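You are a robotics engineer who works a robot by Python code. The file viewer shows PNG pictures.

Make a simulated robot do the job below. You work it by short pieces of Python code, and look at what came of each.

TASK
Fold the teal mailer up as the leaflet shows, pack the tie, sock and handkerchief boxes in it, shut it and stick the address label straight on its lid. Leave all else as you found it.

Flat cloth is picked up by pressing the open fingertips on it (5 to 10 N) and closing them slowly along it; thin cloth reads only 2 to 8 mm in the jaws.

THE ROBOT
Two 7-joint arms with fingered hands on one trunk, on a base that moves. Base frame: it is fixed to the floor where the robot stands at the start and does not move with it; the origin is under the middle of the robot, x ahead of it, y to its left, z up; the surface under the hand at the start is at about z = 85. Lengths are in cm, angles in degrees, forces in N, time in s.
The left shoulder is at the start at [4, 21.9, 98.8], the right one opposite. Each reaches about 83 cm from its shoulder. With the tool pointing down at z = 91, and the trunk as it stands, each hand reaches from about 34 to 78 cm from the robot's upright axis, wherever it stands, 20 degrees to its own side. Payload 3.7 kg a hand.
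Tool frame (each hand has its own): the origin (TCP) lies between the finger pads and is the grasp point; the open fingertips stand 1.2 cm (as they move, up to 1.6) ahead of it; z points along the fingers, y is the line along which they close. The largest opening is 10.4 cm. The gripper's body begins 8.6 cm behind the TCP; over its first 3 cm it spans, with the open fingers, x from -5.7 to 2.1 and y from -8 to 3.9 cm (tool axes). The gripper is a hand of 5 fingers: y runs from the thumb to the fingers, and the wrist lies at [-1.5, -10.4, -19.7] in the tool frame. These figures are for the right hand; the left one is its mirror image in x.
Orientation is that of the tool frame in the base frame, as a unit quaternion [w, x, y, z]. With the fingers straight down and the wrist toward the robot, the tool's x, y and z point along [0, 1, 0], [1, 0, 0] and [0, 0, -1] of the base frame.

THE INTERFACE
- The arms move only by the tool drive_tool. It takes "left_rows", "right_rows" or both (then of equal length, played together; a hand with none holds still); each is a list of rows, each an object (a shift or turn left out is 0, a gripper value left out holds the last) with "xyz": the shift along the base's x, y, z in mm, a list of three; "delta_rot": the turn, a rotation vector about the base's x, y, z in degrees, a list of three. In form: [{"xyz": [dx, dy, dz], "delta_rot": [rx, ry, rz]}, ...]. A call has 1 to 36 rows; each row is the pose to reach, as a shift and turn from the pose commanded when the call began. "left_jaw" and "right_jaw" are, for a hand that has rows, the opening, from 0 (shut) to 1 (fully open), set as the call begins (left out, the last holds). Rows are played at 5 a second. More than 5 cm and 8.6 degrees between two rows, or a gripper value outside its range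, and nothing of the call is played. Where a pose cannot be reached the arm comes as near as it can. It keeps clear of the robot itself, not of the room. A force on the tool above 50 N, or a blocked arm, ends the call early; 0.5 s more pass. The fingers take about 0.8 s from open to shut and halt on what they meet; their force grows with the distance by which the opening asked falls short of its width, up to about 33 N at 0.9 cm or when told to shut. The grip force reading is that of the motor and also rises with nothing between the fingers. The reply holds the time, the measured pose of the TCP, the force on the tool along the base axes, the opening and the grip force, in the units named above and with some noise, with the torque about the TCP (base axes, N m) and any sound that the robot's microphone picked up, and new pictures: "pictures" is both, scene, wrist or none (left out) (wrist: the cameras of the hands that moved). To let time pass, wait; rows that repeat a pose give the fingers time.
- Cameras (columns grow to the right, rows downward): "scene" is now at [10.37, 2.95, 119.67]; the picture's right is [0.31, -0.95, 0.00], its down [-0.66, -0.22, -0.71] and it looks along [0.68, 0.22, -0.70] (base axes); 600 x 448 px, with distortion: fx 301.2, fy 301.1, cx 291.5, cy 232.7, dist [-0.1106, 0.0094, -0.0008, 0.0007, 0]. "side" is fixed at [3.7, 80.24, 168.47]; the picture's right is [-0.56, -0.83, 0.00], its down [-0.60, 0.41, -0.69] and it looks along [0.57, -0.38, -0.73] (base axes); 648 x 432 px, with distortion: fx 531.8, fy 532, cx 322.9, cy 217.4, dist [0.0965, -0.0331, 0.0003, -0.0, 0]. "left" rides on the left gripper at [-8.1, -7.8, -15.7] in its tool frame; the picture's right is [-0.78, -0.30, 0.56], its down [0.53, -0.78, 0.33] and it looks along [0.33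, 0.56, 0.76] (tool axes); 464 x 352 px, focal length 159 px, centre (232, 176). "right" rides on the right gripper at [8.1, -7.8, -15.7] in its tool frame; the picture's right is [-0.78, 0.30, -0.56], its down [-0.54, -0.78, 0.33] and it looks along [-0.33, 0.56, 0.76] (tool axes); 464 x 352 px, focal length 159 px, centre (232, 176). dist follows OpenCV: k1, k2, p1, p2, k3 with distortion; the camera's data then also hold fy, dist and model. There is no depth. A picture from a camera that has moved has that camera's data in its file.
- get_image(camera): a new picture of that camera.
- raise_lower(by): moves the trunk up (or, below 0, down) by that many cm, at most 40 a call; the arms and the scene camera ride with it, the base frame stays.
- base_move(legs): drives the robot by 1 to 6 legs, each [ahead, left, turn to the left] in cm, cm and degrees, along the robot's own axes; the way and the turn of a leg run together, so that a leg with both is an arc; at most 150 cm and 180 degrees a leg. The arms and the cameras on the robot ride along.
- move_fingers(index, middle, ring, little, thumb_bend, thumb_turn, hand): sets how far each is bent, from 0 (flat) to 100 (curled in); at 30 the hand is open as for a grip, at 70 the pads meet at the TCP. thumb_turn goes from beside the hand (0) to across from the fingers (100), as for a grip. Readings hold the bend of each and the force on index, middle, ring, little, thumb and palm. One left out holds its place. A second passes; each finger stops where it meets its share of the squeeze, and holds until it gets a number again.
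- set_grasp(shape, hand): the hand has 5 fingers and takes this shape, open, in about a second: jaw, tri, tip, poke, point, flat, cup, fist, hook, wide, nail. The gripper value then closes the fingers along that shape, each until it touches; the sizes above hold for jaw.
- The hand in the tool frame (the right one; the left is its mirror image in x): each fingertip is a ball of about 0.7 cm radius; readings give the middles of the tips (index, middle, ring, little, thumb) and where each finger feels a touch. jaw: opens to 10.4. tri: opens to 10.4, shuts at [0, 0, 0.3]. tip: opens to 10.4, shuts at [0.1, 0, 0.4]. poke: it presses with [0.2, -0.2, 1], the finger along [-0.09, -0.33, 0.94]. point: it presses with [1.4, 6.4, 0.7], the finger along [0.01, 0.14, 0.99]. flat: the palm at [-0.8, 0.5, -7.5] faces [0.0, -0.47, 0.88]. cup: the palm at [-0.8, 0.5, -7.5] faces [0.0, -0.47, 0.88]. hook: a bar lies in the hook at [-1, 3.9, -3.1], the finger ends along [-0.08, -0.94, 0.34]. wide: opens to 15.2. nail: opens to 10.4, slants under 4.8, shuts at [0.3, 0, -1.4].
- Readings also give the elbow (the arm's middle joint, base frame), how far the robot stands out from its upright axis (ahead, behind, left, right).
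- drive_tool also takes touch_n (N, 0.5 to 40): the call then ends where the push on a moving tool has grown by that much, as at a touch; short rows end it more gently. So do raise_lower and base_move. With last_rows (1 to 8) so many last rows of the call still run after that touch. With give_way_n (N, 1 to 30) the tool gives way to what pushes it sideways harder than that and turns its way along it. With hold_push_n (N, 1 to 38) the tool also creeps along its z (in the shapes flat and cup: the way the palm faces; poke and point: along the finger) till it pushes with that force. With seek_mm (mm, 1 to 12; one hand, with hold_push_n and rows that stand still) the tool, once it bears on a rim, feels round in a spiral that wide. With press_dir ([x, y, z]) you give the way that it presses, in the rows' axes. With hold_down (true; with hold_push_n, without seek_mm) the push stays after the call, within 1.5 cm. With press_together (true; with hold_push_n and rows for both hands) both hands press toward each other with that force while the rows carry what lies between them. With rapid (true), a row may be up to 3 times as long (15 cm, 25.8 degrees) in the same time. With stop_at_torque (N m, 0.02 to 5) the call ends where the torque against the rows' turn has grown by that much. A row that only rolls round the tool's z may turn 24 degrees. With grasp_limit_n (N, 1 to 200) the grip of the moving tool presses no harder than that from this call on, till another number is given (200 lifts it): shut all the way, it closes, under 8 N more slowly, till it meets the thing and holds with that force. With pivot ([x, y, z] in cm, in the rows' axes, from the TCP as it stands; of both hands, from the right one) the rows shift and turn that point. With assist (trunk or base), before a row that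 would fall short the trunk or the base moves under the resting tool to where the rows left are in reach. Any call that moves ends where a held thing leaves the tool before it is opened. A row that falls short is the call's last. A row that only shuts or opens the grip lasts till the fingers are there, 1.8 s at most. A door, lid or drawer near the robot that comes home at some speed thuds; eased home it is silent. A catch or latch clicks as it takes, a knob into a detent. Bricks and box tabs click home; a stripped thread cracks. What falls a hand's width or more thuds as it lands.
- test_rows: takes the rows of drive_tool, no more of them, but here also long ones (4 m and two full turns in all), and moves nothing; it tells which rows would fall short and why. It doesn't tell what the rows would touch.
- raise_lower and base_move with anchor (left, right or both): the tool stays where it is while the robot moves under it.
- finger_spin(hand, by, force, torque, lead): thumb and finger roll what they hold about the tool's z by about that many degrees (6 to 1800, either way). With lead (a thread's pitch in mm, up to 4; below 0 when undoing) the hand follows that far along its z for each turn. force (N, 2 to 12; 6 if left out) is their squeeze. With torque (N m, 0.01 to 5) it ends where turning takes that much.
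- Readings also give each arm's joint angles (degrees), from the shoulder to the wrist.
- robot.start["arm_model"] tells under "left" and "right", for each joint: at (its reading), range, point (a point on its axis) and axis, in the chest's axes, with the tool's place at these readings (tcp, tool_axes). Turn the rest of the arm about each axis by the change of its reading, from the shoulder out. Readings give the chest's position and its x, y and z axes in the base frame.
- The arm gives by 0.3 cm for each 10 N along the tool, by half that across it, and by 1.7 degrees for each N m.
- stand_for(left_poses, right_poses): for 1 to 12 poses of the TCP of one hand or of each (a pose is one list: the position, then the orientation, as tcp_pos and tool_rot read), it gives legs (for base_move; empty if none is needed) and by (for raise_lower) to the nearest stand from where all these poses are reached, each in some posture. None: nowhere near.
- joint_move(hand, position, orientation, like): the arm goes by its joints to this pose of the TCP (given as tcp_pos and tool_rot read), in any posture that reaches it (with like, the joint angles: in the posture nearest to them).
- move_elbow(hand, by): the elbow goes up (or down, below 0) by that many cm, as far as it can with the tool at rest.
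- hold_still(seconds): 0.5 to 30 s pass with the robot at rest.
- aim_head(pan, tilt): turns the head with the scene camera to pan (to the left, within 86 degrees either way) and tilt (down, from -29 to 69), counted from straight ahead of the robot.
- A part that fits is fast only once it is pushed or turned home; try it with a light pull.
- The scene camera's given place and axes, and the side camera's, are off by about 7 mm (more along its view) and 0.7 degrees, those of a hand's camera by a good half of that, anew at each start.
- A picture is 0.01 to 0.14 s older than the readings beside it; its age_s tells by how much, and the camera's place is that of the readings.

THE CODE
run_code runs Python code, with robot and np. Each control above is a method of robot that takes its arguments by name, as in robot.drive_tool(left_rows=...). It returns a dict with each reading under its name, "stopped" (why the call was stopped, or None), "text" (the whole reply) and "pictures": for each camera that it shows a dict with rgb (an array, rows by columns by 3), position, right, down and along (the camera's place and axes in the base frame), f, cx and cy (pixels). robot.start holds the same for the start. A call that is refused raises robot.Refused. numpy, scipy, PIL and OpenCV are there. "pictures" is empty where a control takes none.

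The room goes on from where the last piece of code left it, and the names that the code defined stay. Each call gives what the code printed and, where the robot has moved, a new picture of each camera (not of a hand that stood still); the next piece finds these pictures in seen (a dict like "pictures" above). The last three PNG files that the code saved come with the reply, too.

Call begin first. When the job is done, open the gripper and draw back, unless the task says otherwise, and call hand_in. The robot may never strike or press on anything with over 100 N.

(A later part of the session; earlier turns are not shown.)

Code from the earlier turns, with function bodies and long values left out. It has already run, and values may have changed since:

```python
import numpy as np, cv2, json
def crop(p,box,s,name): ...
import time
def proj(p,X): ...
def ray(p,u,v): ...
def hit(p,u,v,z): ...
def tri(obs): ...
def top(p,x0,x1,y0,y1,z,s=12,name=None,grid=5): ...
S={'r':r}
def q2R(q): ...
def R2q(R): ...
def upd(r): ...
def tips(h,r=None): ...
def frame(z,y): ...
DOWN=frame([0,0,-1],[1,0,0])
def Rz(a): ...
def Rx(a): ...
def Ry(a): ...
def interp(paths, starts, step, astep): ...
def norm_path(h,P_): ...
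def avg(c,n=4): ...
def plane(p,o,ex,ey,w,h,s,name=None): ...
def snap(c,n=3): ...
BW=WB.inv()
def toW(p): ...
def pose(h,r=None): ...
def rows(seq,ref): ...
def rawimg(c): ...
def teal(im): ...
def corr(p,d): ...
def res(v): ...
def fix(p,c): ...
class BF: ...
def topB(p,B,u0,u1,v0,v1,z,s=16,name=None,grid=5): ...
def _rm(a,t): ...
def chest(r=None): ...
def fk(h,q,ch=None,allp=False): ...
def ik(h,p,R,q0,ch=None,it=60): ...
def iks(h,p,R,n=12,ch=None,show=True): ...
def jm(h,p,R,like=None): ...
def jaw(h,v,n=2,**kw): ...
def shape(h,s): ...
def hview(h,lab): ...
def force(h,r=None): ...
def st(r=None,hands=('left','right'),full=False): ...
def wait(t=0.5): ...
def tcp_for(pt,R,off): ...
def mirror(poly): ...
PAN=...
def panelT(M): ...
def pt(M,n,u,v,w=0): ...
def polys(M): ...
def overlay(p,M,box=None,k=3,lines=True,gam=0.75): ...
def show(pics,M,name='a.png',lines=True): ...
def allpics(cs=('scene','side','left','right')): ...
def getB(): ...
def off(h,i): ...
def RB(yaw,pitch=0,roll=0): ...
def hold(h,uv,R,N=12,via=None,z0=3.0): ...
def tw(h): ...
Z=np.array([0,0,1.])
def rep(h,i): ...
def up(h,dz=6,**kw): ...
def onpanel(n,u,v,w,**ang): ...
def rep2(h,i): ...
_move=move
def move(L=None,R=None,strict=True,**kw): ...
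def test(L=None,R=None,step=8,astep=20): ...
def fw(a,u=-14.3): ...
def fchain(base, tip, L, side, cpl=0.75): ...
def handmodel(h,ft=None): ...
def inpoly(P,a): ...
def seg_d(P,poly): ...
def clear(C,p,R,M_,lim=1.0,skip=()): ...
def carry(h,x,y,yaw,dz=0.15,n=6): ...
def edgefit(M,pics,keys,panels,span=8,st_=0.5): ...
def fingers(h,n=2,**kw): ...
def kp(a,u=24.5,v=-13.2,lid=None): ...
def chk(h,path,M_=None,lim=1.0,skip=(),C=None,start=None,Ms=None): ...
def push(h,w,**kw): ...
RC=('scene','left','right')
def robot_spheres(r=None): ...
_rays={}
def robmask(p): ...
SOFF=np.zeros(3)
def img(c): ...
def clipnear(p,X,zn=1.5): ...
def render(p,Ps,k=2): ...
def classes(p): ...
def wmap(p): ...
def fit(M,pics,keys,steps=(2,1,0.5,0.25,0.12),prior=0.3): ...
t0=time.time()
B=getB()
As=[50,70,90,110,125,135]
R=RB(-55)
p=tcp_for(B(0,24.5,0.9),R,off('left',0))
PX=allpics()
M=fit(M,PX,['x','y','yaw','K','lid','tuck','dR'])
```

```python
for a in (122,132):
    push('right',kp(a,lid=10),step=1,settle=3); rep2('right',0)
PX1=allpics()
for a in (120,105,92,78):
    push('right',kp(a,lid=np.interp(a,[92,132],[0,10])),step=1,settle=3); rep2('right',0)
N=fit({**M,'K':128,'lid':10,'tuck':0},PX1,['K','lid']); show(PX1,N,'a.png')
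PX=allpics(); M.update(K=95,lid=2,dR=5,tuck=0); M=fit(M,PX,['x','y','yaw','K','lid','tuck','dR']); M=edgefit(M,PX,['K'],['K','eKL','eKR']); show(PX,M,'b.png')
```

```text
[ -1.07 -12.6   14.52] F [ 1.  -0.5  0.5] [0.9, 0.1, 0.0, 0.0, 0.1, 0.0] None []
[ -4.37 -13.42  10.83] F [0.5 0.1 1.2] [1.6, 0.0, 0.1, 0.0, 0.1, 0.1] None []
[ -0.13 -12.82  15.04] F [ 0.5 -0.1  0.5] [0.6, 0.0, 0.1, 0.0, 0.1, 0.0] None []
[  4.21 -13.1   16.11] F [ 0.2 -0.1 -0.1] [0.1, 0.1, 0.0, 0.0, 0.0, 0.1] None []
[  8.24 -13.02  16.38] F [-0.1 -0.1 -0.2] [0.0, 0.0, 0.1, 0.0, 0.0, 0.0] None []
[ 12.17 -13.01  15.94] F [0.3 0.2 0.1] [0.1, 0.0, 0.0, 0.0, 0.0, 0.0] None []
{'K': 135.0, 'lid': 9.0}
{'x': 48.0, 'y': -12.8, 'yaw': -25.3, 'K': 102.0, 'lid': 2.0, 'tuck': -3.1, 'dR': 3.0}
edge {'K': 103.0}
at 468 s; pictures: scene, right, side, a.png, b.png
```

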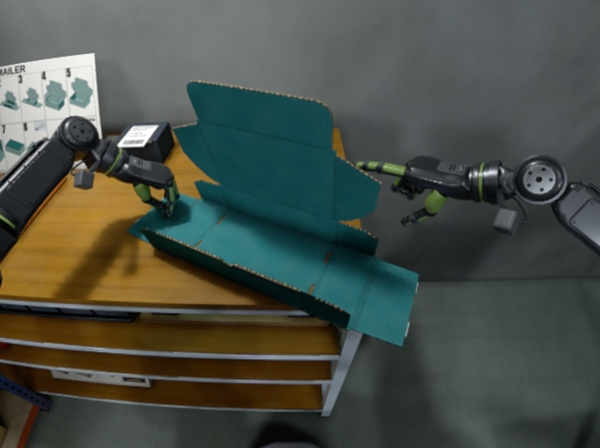

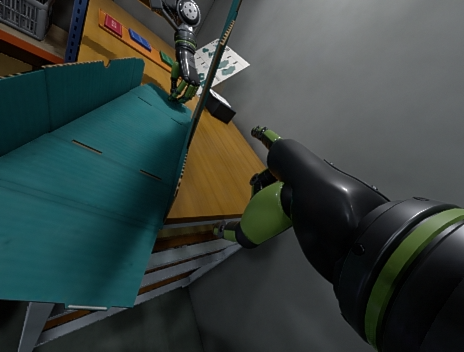

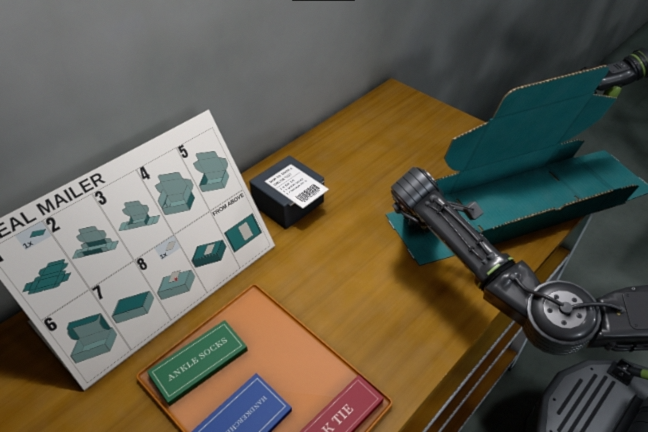

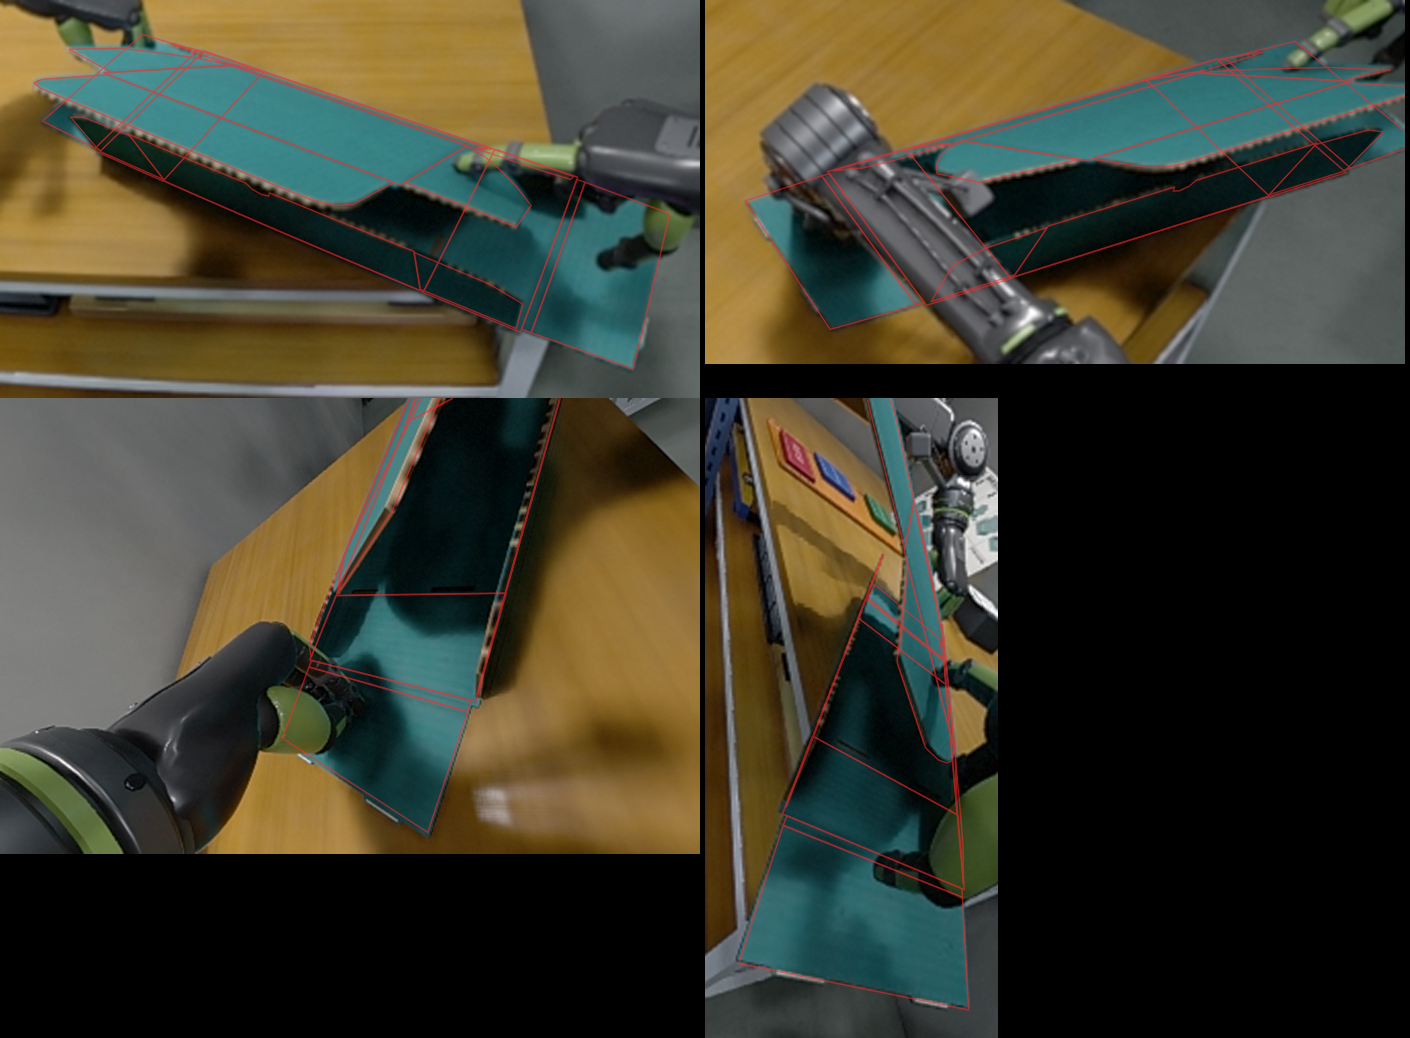

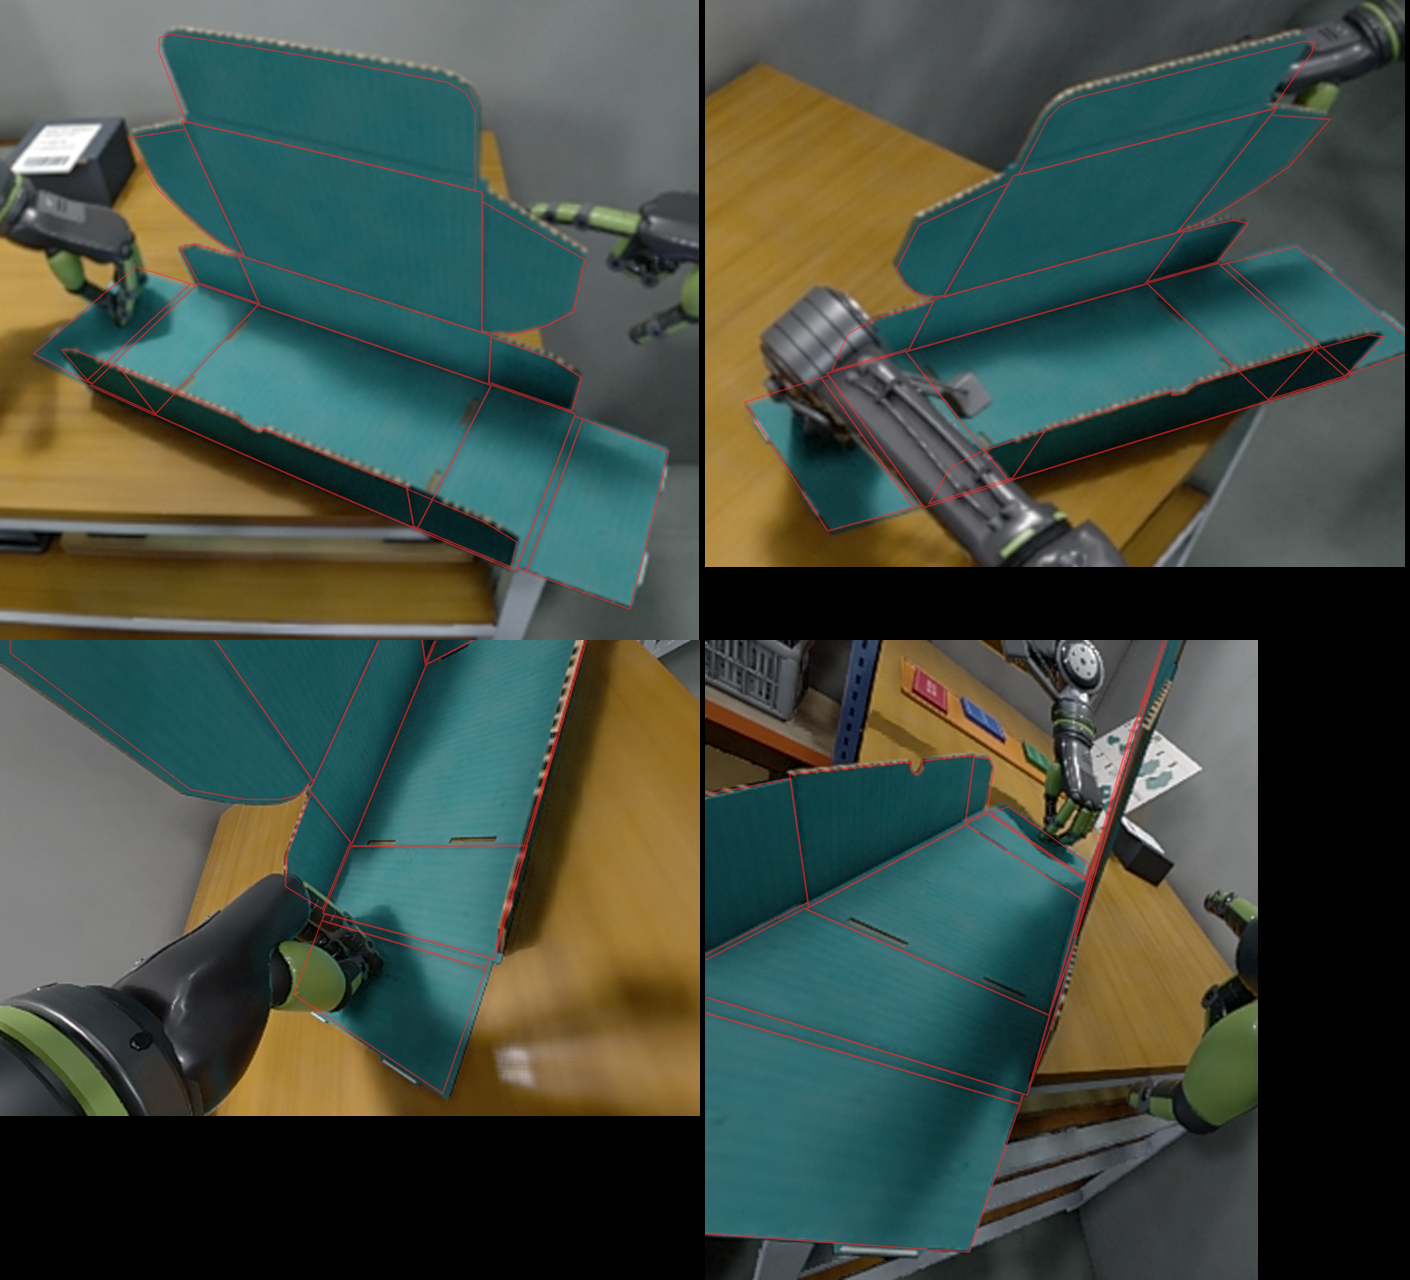

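```python
B=getB(); vB=B.R.apply([0,1,0]); uB=B.R.apply([1,0,0])
fingers('right',n=1,index=0,thumb_bend=100,thumb_turn=100); oi_=off('right',0)
Rk=RB(84,22)
def kq(a,v=-13.0): return (tcp_for(onpanel('lid',24.5,v,0.9,K=a,lid=0),Rk,oi_),Rk)
p,R=pose('right')
path=[(p-vB*8,R),(kq(112)[0]-vB*9,Rk),kq(112)]
chk('right',path,lim=1.5); assert test(R=path+[kq(75)])
move(R=path,step=2,quiet=True)
for a in (98,88,78):
    push('right',kq(a),step=1,settle=3); rep2('right',0)
push('right',kq(108),step=1,settle=3)
PX=allpics(); M.update(K=90,lid=0); M=fit(M,PX,['K','lid','tuck','dR']); M=edgefit(M,PX,['K'],['K','eKL','eKR']); show(PX,M,'b.png')
```

```text
[[1.2, 9.6, -2.53], [-1.02, -0.67, -5.8], [-2.43, -1.07, -6.34], [-3.74, -1.02, -6.62], [1.17, 3.42, -3.2]] [0.0, 100.0, 100.0, 100.0, 100.0, 94.0]
  seg 2 {'palm/dR': 1.5}
[  5.05 -13.15  16.31] F [-0.1  0.   0.1] [0.0, 0.0, 0.0, 0.0, 0.0, 0.1] None []
[  7.86 -12.69  16.41] F [0.4 0.1 0. ] [0.1, 0.1, 0.1, 0.0, 0.1, 0.0] None []
[ 10.68 -13.13  16.33] F [-0.3  0.2 -0.1] [0.4, 0.0, 0.0, 0.0, 0.0, 0.1] None []
{'K': 83.0, 'lid': 3.1, 'tuck': -2.8, 'dR': 3.0}
edge {'K': 88.5}
at 479 s; pictures: scene, right, side, b.png
```

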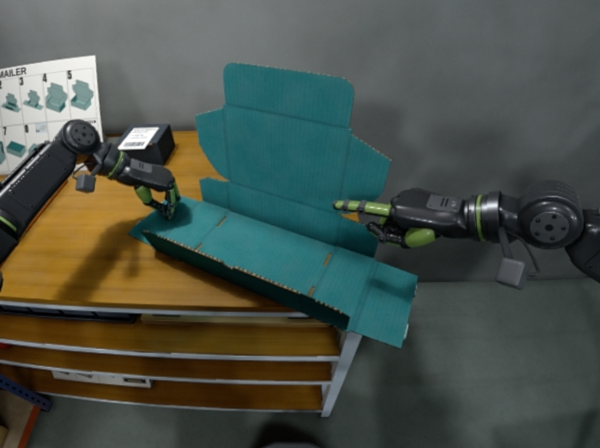

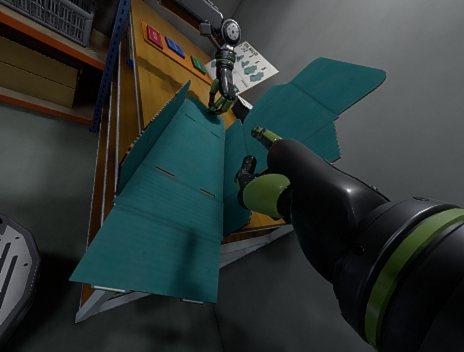

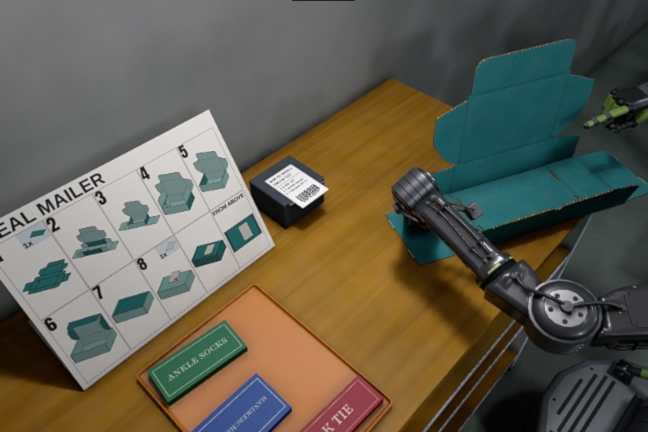

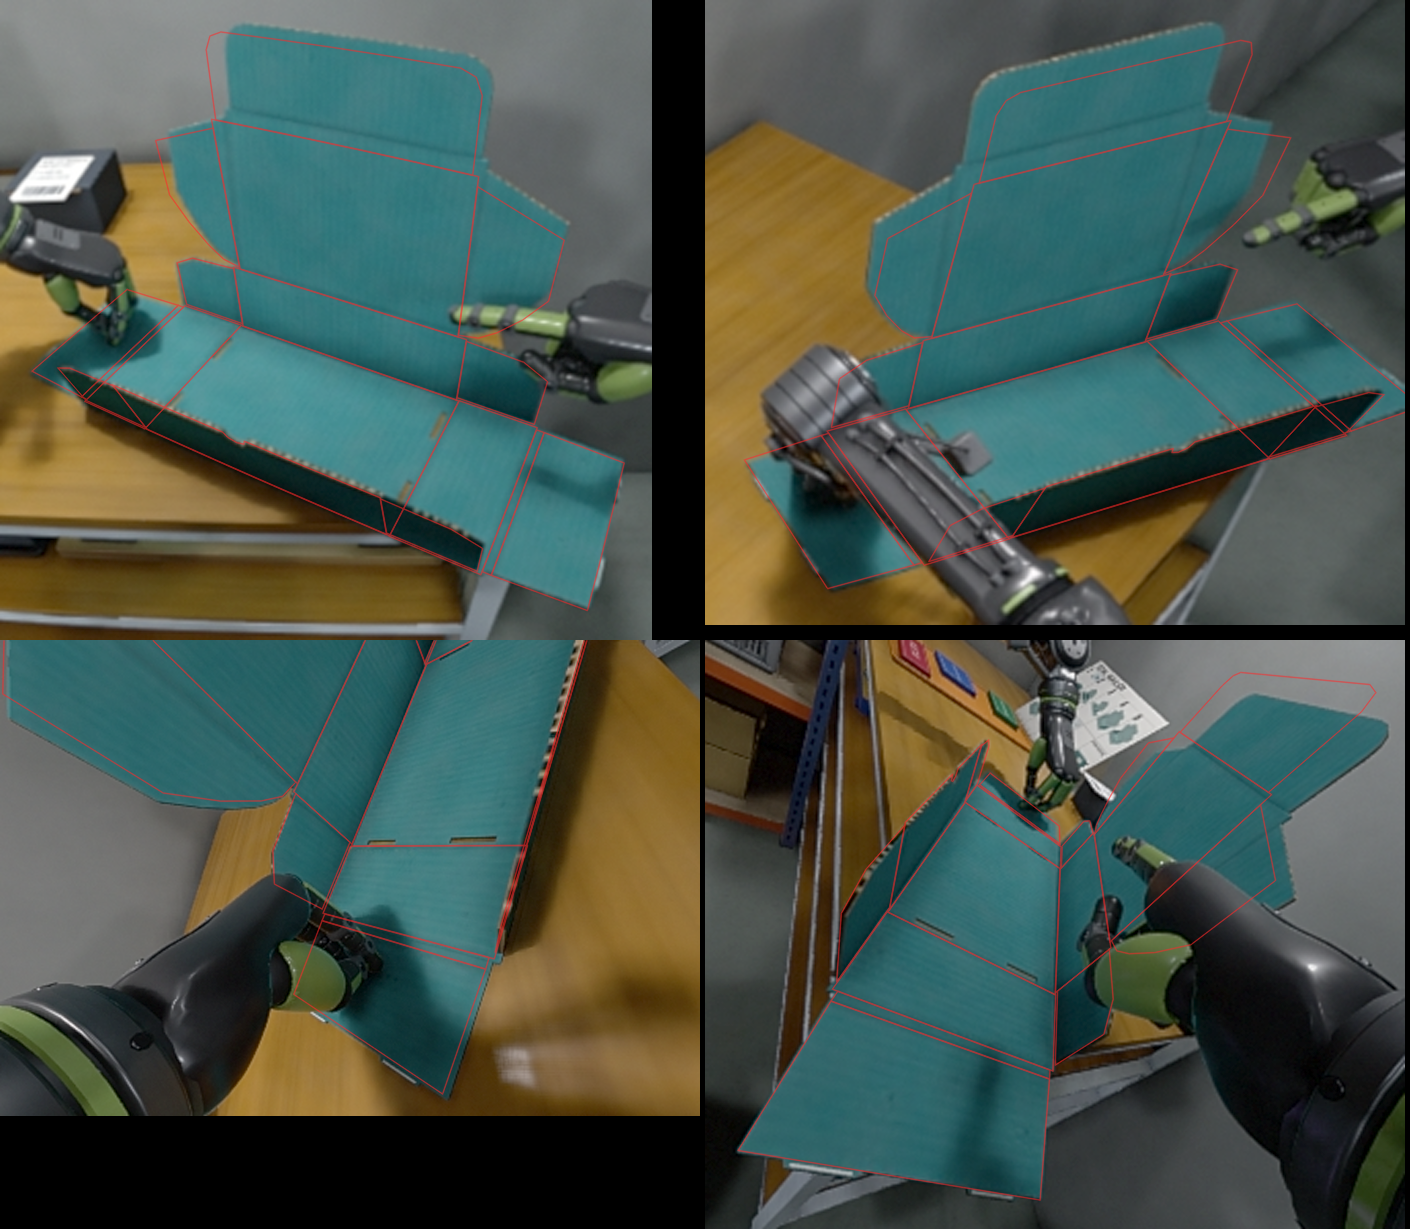

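```python
M['lid']=-3.5
up('left',11)
def fw(a,u=-14.4,v=-4): 
    R=RB(58,np.interp(a,[70,135],[10,0])); return (tcp_for(onpanel('F',u,v,-0.85,F=a),R,oi_),R)
p,R=pose('right'); p1,R1=fw(62)
path=[(p-vB*8-uB*4,R),(p1+Z*9-vB*8,R1),(p1+Z*4,R1),(p1,R1)]
chk('right',path,lim=1.5); As=[62,90,110,125,135]
chk('right',[fw(a) for a in As],start=(p1,R1),Ms=[{'F':max(a,78)} for a in As])
hp=[(B(-2,14,13),RB(-55)),(B(0.5,1,13),RB(-65))]; chk('left',hp+[(B(0.5,1,2),RB(-65))],lim=2)
if test(R=path+[fw(a) for a in As]):
    move(R=path,step=2,quiet=True)
    hold('left',(0.8,1),RB(-65),N=18,via=hp)
    for a in As[1:]:
        push('right',fw(a),step=1,settle=3); rep2('right',0)
    PX=allpics(); N=edgefit({**M,'F':130},PX,['F'],['F','eFL','eFR'],span=12)
    for a in (110,90,70): push('right',fw(a),step=1,settle=1)
    wait(); PX=allpics(); M['F']=94; M=edgefit(M,PX,['F'],['F','eFL','eFR'],span=12); show(PX,M,'b.png')
```

```text
seg 3 {'index/F': 1.2, 'little/eFR': 1.1}
  seg 1 {'little/eFR': 0.1, 'index/F': -0.1, 'little/F': 0.9, 'ring/F': 1.0, 'ring/eFR': 1.0}
  seg 2 {'index/F': -0.2, 'little/F': 1.0, 'little/eFR': 0.3}
  seg 3 {'index/F': -0.2, 'little/eFR': 0.9}
  seg 4 {'index/F': -0.2}
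  seg 2 {'palm/lid': 1.6, 'index/base': 0.6, 'middle/base': 0.8, 'ring/base': 0.9, 'index/table': 0.9, 'thumb/base': 1.3, 'little/lid': 2.0}
right hand would fall short: row 3, 4, 5, 6, 7, 8, 9, 10, 11, 12, 13 (row 3: joint 4 at its end (1 is at the shoulder); short by 2.2 cm and 4.0 degrees; another posture of the arm reaches the last pose; with assist the robot looks for a place from which the rows are in reach)
right fingertips at the last pose, as now bent (base frame): [[44.3, -5.3, 90.0], [38.5, -14.1, 93.4], [39.3, -15.4, 93.9], [40.2, -16.2, 94.3], [40.0, -9.5, 91.0]]
at 480 s; pictures: scene, left, side
```

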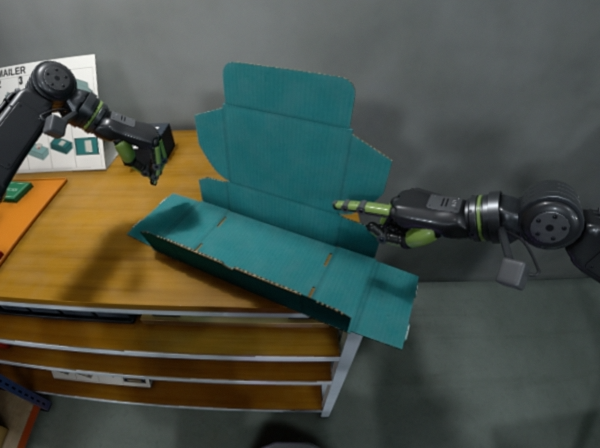

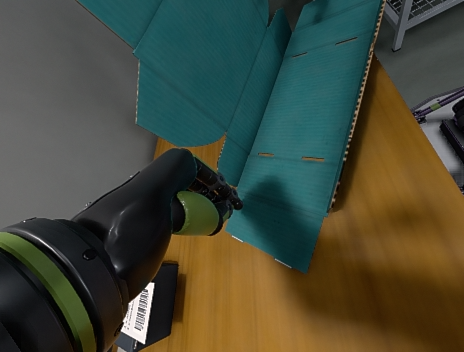

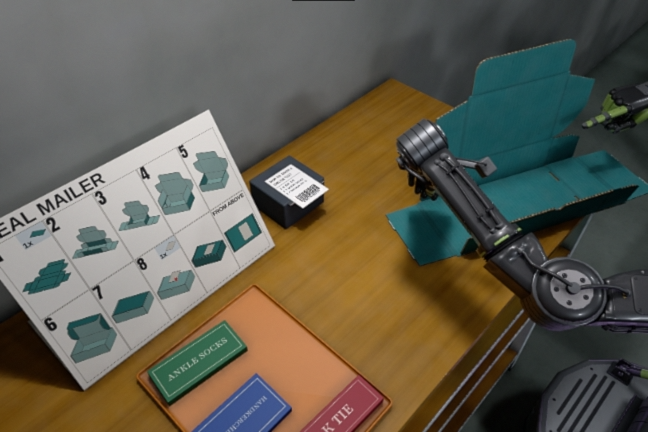

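```python
def rpose():
    x,y,h=S['r']['robot x, y, heading']; p=BW.apply([x,y,0]); return p[0],p[1],h-12.4
def goto_base(x,y,hd):
    x0,y0,h0=rpose(); d=Rz(-h0).apply([x-x0,y-y0,0]); legs=[]
    if np.hypot(*d[:2])>0.5: legs.append([float(d[0]),float(d[1]),0])
    if abs(hd-h0)>0.5: legs.append([0,0,float(hd-h0)])
    r=upd(robot.base_move(legs=legs)); print('base',np.round(rpose(),1),r['stopped'],'chest z',r['chest position'][2]); return r
def RF(x,y,z):
    x0,y0,h0=rpose(); return np.array([x0,y0,0])+Rz(h0).apply([x,y,z])
def RR(yaw,pitch=0): return Rz(rpose()[2]+yaw)*DOWN*Rx(-pitch)
print(rpose())
p,R=pose('right')
move(R=[(p-vB*9+Z*3,R),(RF(32,-33,104),RR(30))],L=[(pose('left')[0]+Z*5,None),(RF(36,30,104),RR(-30))],full=True)
upd(robot.raise_lower(by=4))
goto_base(*B(-52,0,0)[:2],M['yaw'])
PX=allpics(); M=fit(M,PX,['x','y','yaw','sx','sy']); show(PX,M,'b.png'); B=getB(); st()
```

```text
(np.float64(-1.4006307976034775), np.float64(-18.66463858125318), -0.40000000000000036)
left p [ 34.94  10.99 104.12] z [ 0. -0. -1.] y [ 0.86 -0.5   0.  ] F [ 0.2 -0.2 -0.2] w 0.01 ff [0.0, 0.0, 0.1, 0.1, 0.0, 0.0]
   j [83.0, 85.8, -50.5, 126.4, 101.1, -80.0, 13.7] elb [  7.  35. 110.] bend [71.0, 72.0, 71.0, 71.0, 78.0, 100.0] tips [[34.8, 10.4, 103.8], [35.4, 12.1, 103.9], [36.7, 13.3, 104.0], [37.6, 14.4, 105.4], [35.5, 10.8, 104.5]]
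right p [ 29.82 -51.82 104.01] z [ 0. -0. -1.] y [0.87 0.49 0.  ] F [ 0.  -0.1 -0.1] w 4.64 ff [0.1, 0.1, 0.0, 0.0, 0.0, 0.1]
   j [69.6, 102.6, -39.1, 130.5, 111.5, -73.1, 4.8] elb [ -2. -72. 113.] bend [0.0, 100.0, 100.0, 100.0, 100.0, 93.0] tips [[37.6, -46.1, 106.5], [29.7, -53.0, 109.8], [30.1, -54.5, 110.4], [30.8, -55.6, 110.6], [32.3, -49.0, 107.5]]
base [  1.2   8.8 -24.8] None chest z 113.02
{'x': 47.9, 'y': -13.0, 'yaw': -24.5, 'sx': -0.1, 'sy': 0.0}
left p [ 46.39  20.61 108.15] z [ 0.  0. -1.] y [ 0.58 -0.82  0.  ] F [-1.8 -0.7  0.7] w 0.01 ff [0.1, 0.0, 0.1, 0.1, 0.1, 0.0]
right p [ 15.47 -34.3  108.01] z [ 0.  0. -1.] y [1.   0.08 0.  ] F [ 0.5  1.  -0.2] w 4.64 ff [0.0, 0.0, 0.0, 0.1, 0.0, 0.0]
at 488 s; pictures: scene, right, left, side, b.png
```

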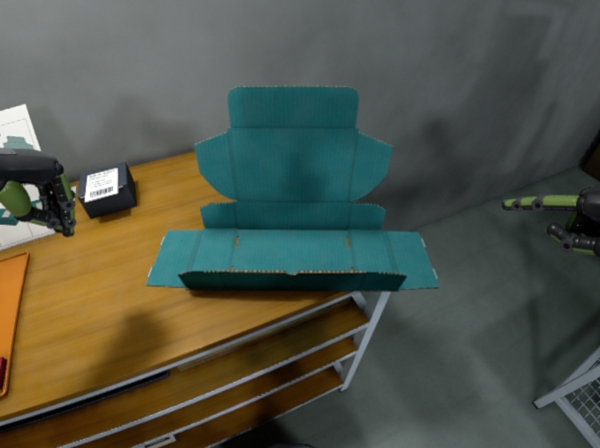

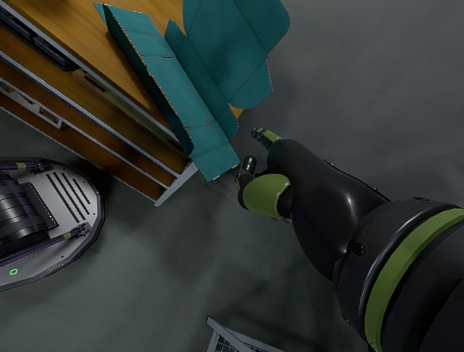

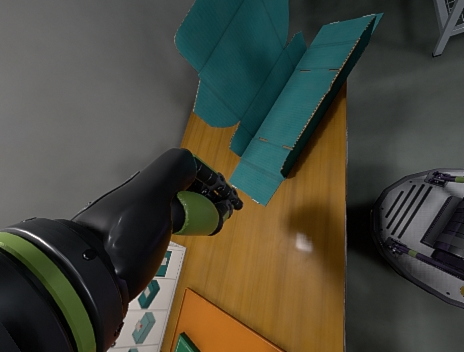

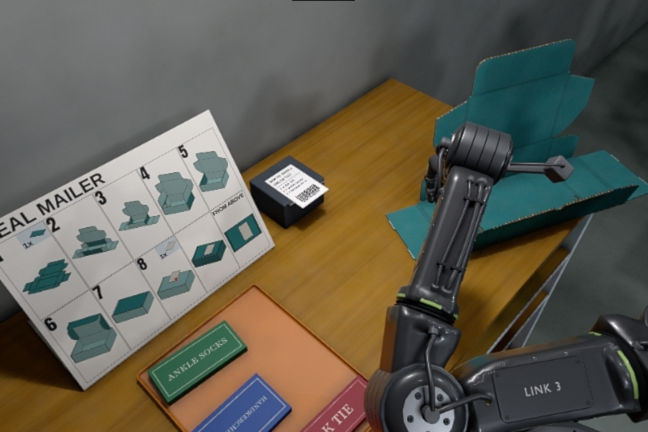

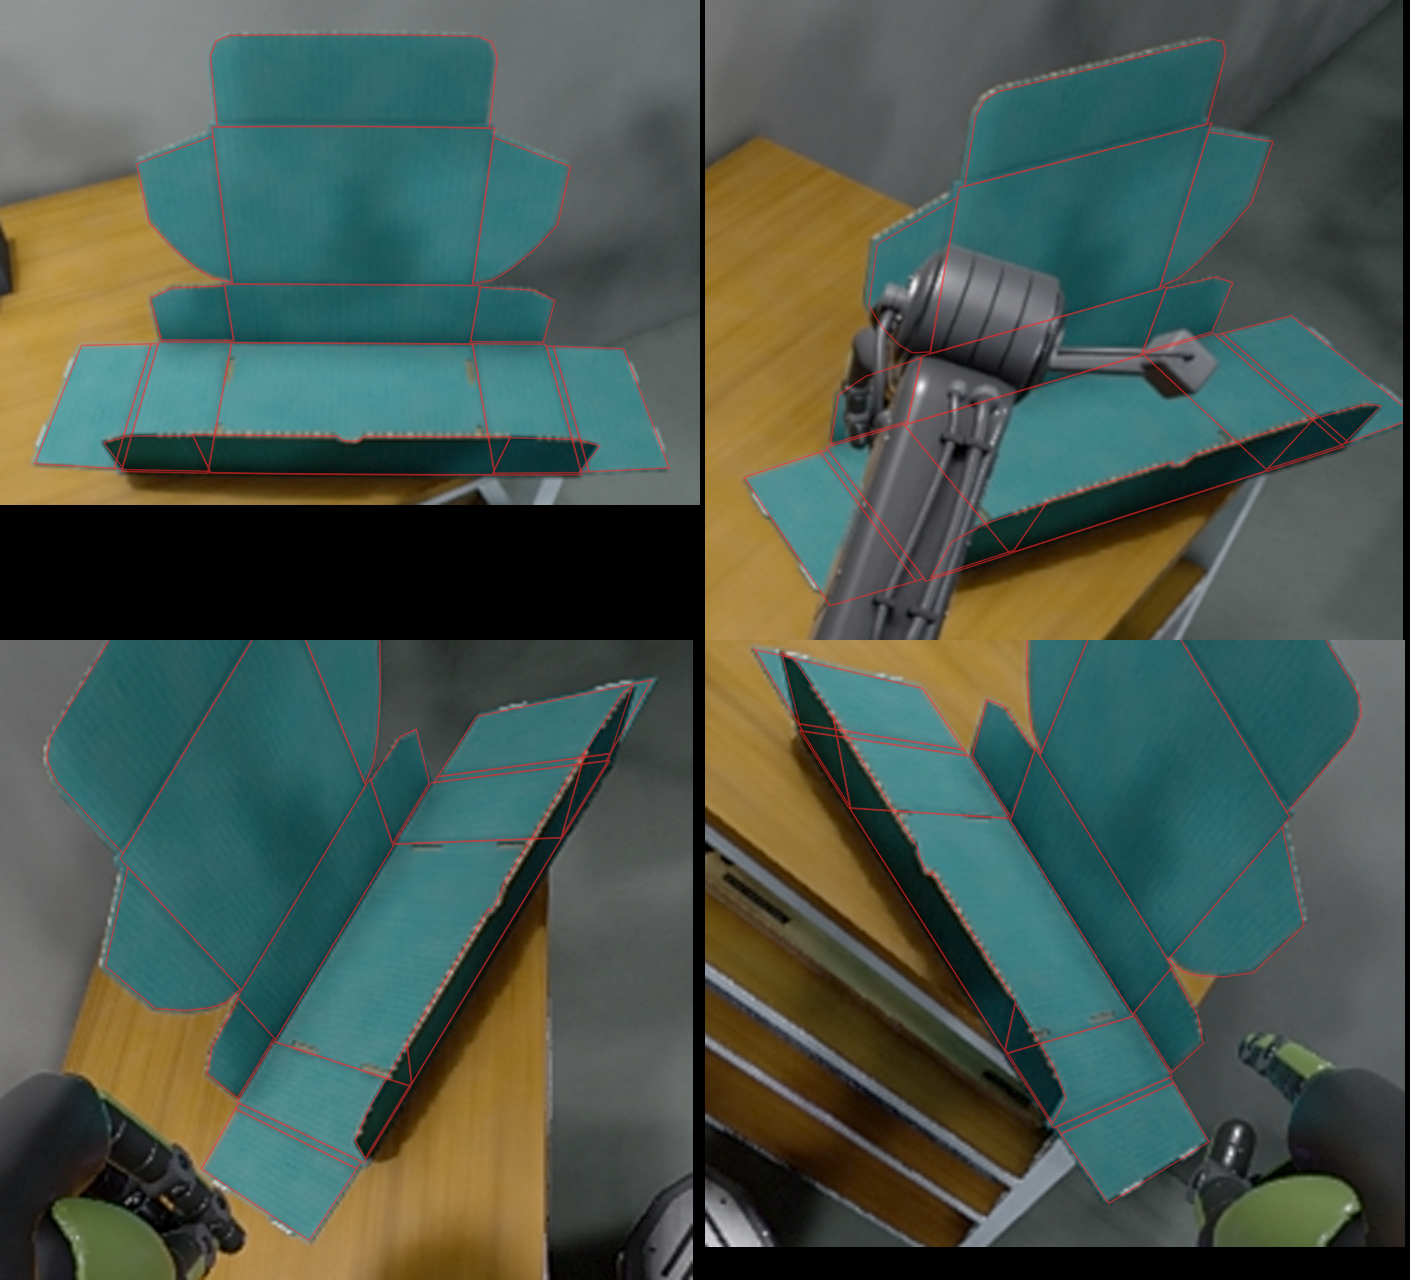

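```python
vB=B.R.apply([0,1,0]); uB=B.R.apply([1,0,0])
def fw(a,u=-14.4,v=-4): 
    R=RB(45,np.interp(a,[70,135],[10,0])); return (tcp_for(onpanel('F',u,v,-0.85,F=a),R,oi_),R)
p1,R1=fw(62)
path=[(p1+Z*6-vB*8,R1),(p1+Z*2,R1),(p1,R1)]
chk('right',path,lim=1.5); As=[62,90,110,125,136]
chk('right',[fw(a) for a in As],start=(p1,R1),Ms=[{'F':max(a,78)} for a in As])
hp=[(B(0,2,14),RB(-70))]; chk('left',hp+[(B(0.8,1,2),RB(-70))],lim=2)
if test(R=path+[fw(a) for a in As]):
    move(R=path,step=2,quiet=True)
    hold('left',(0.8,1),RB(-70),N=18,via=hp)
    for a in As[1:]:
        push('right',fw(a),step=1,settle=3); rep2('right',0)
    PX=allpics(); N=edgefit({**M,'F':130},PX,['F'],['F','eFL','eFR'],span=12)
    for a in (110,90,70): push('right',fw(a),step=1,settle=1)
    wait(); PX=allpics(); M['F']=94; M=edgefit(M,PX,['F'],['F','eFL','eFR'],span=12); show(PX,M,'b.png')
```

```text
seg 1 {'index/F': 1.1}
  seg 2 {'index/F': 1.4}
  seg 1 {'index/F': -0.1}
  seg 2 {'index/F': -0.2}
  seg 3 {'index/F': -0.2}
  seg 4 {'index/F': -0.2}
  seg 1 {'palm/lid': 1.3, 'index/base': 0.6, 'middle/base': 0.8, 'ring/base': 0.9, 'little/lid': 1.7, 'index/table': 0.9, 'thumb/base': 1.3, 'little/K': 1.8}
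  > left_still pressing with: 18
left p [ 49.78 -12.5   86.36] z [ 0.   -0.01 -1.  ] y [-0.08 -1.    0.01] F [-0.4  1.  15.1] w 0.01 ff [0.1, 0.1, 0.0, 0.0, 0.1, 0.0]
   j [70.5, 26.2, -73.3, 83.5, 82.6, -59.3, -18.4] elb [ 44.  27. 104.] bend [72.0, 72.0, 71.0, 71.0, 78.0, 100.0] tips [[49.2, -12.5, 86.2], [50.9, -12.5, 86.2], [52.6, -13.1, 86.3], [54.0, -13.4, 87.6], [49.9, -13.1, 86.7]]
[-8.65 -3.94  6.72] F [-0.9  0.  -0.2] [1.3, 0.0, 0.0, 0.1, 0.0, 0.0] None []
[-7.97 -3.67  5.56] F [-1.7  0.4  1.1] [1.4, 0.0, 0.0, 0.0, 0.0, 0.0] None []
[-4.69 -3.68  6.27] F [-2.3 -0.5  2.4] [3.0, 0.0, 0.0, 0.0, 0.0, 0.0] None []
[-4.12 -3.67  5.82] F [-2.5  0.   3.5] [3.6, 0.1, 0.1, 0.0, 0.1, 0.0] None []
edge {'F': 132.5}
edge {'F': 94.5}
at 512 s; pictures: scene, right, left, side, b.png
```

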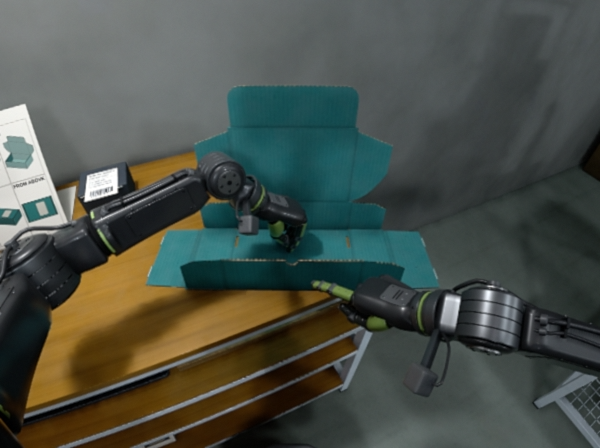

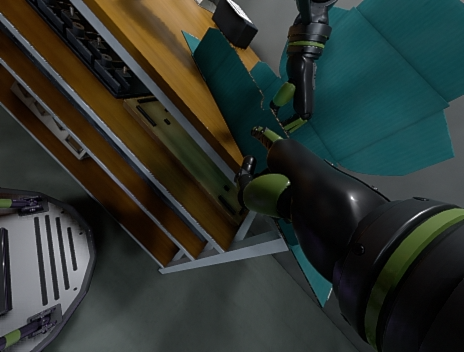

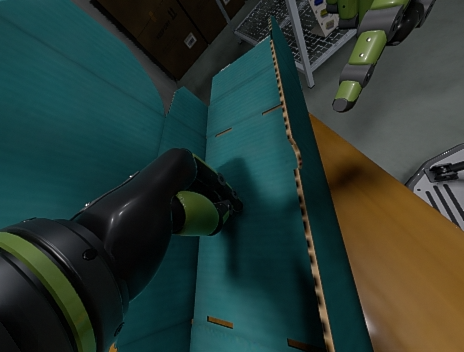

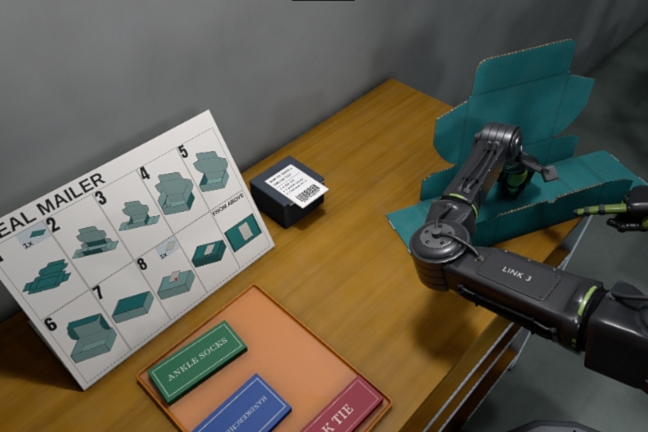

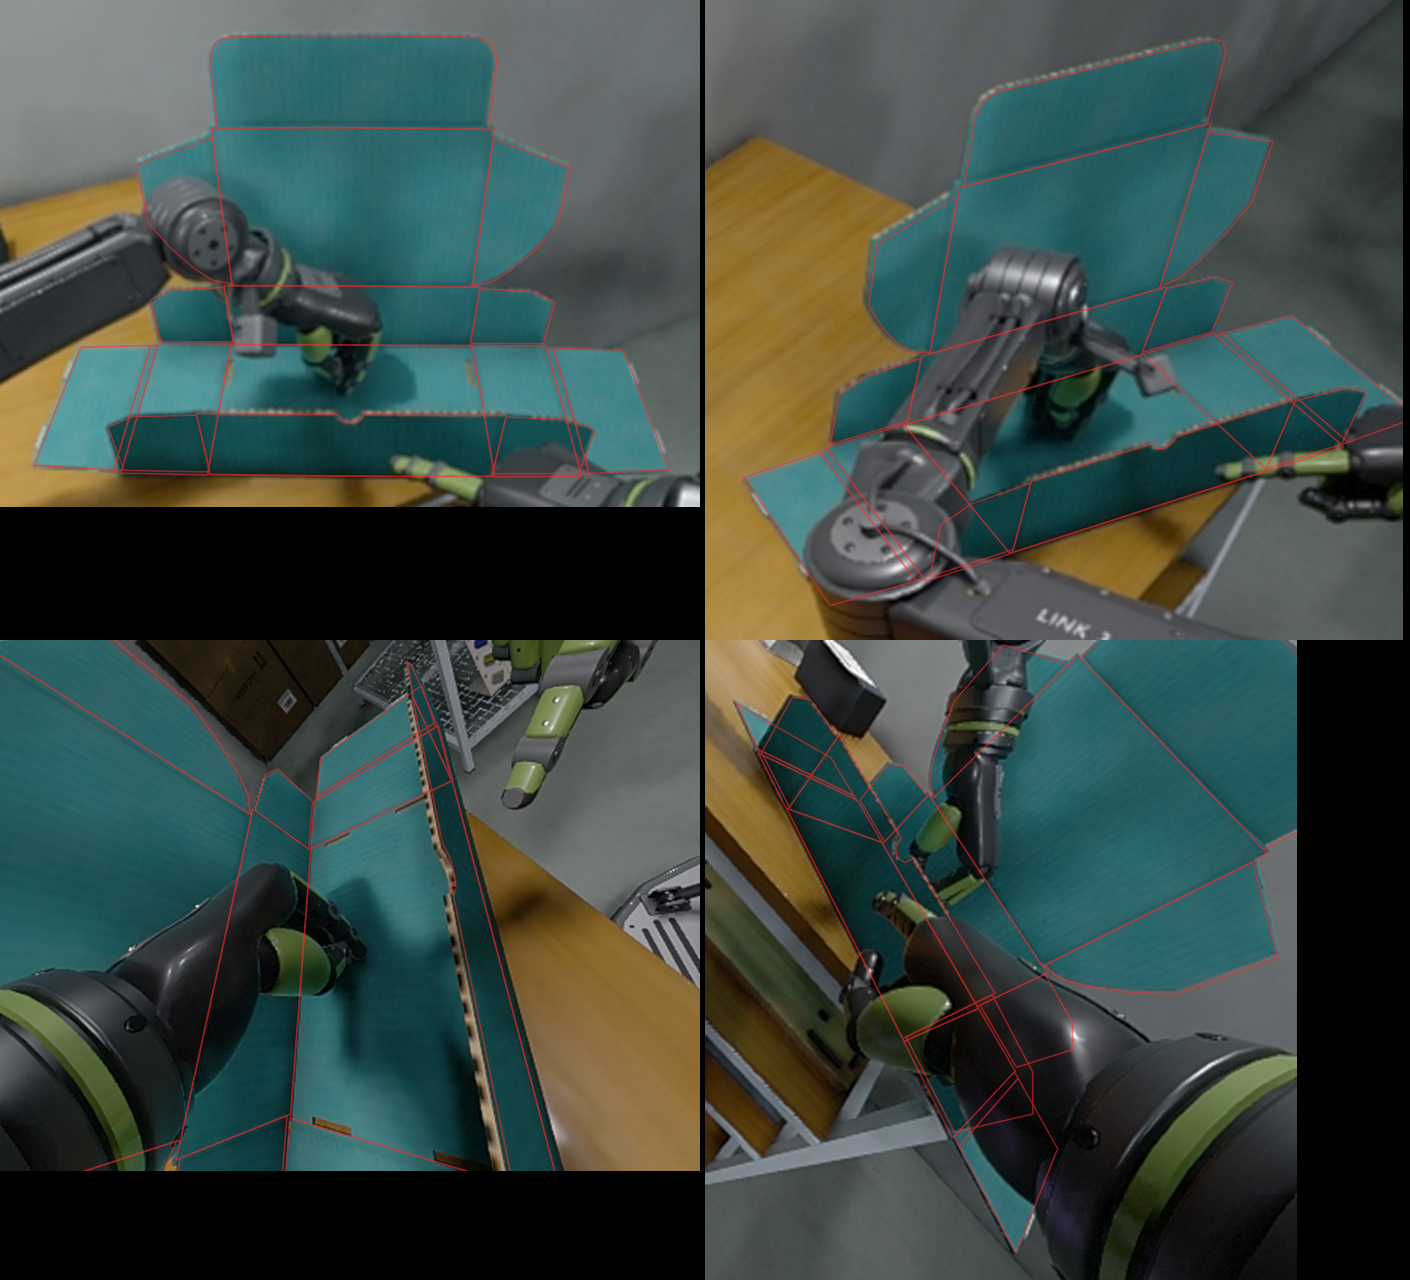

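```python
def earp(h,w,a,zc=4.6,r=6.0,gap=0.85,Wang=90):
    sg=1 if h=='left' else -1; s_='L' if sg==1 else 'R'; n='e'+w+s_
    yaw=np.interp(a,[0,90],[62,85]) if w=='F' else np.interp(a,[0,60,120],[92,88,80])
    R=RB(-sg*yaw,5)
    return (tcp_for(onpanel(n,(8.15+zc)*(-1 if w=='F' else 1),sg*(12.45+r),-gap,**{n:a,w:Wang}),R,off(h,0)),R)
As=[-10,15,35,55,75,95,110,122]
path=[(earp('right','F',-10)[0]-uB*2+Z*2,earp('right','F',-10)[1])]+[earp('right','F',a) for a in As]
chk('right',path,Ms=[{'eFR':0}]+[{'eFR':max(a,0)} for a in As]); assert test(R=path)
move(R=path[:2],step=2,quiet=True)
for a in As[1:]:
    push('right',earp('right','F',a),step=1,settle=2); rep2('right',0)
PX1=allpics(); N=edgefit({**M,'eFR':120},PX1,['eFR','F'],['F','eFR'],span=12)
for a in (100,80,62): push('right',earp('right','F',a),step=1,settle=1)
wait(); PX=allpics(); M['eFR']=86; M=edgefit(M,PX,['F','eFR'],['F','eFR'],span=14); show(PX,M,'b.png')
```

```text
seg 2 {'index/eFR': 0.3}
  seg 3 {'index/eFR': 0.2}
  seg 4 {'index/eFR': 0.1}
  seg 5 {'index/eFR': 0.0}
  seg 6 {'index/eFR': -0.1}
  seg 7 {'index/eFR': -0.2}
  seg 8 {'index/eFR': -0.3}
[ -7.09 -18.34   4.91] F [-3.7  0.3  0.3] [4.1, 0.0, 0.0, 0.0, 0.0, 0.0] None []
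[ -5.81 -17.31   5.56] F [-5.  -1.9  0.3] [3.0, 0.0, 0.0, 0.0, 0.0, 0.1] None []
[ -3.72 -17.32   4.58] F [-8.6 -7.6  9.1] [12.7, 0.1, 0.0, 0.0, 0.0, 0.0] None []
[ -2.47 -14.72   4.21] F [-7.1 -1.5  5. ] [10.3, 0.0, 0.0, 0.0, 0.1, 0.1] None []
[ -1.62 -12.65   4.76] F [-2.2 -1.5  3.7] [6.9, 4.4, 0.0, 0.0, 0.1, 0.0] None []
[ -1.72 -11.54   5.62] F [ 3.8 -9.5 10.1] [3.8, 13.1, 0.1, 0.0, 0.0, 0.0] None []
[ -2.91 -10.2    5.04] F [  5.  -12.5  20.3] [7.1, 24.7, 0.0, 0.0, 0.6, 0.1] None []
edge {'eFR': 130.0, 'F': 97.5}
edge {'F': 119.5, 'eFR': 92.5}
at 534 s; pictures: scene, right, side, b.png
```

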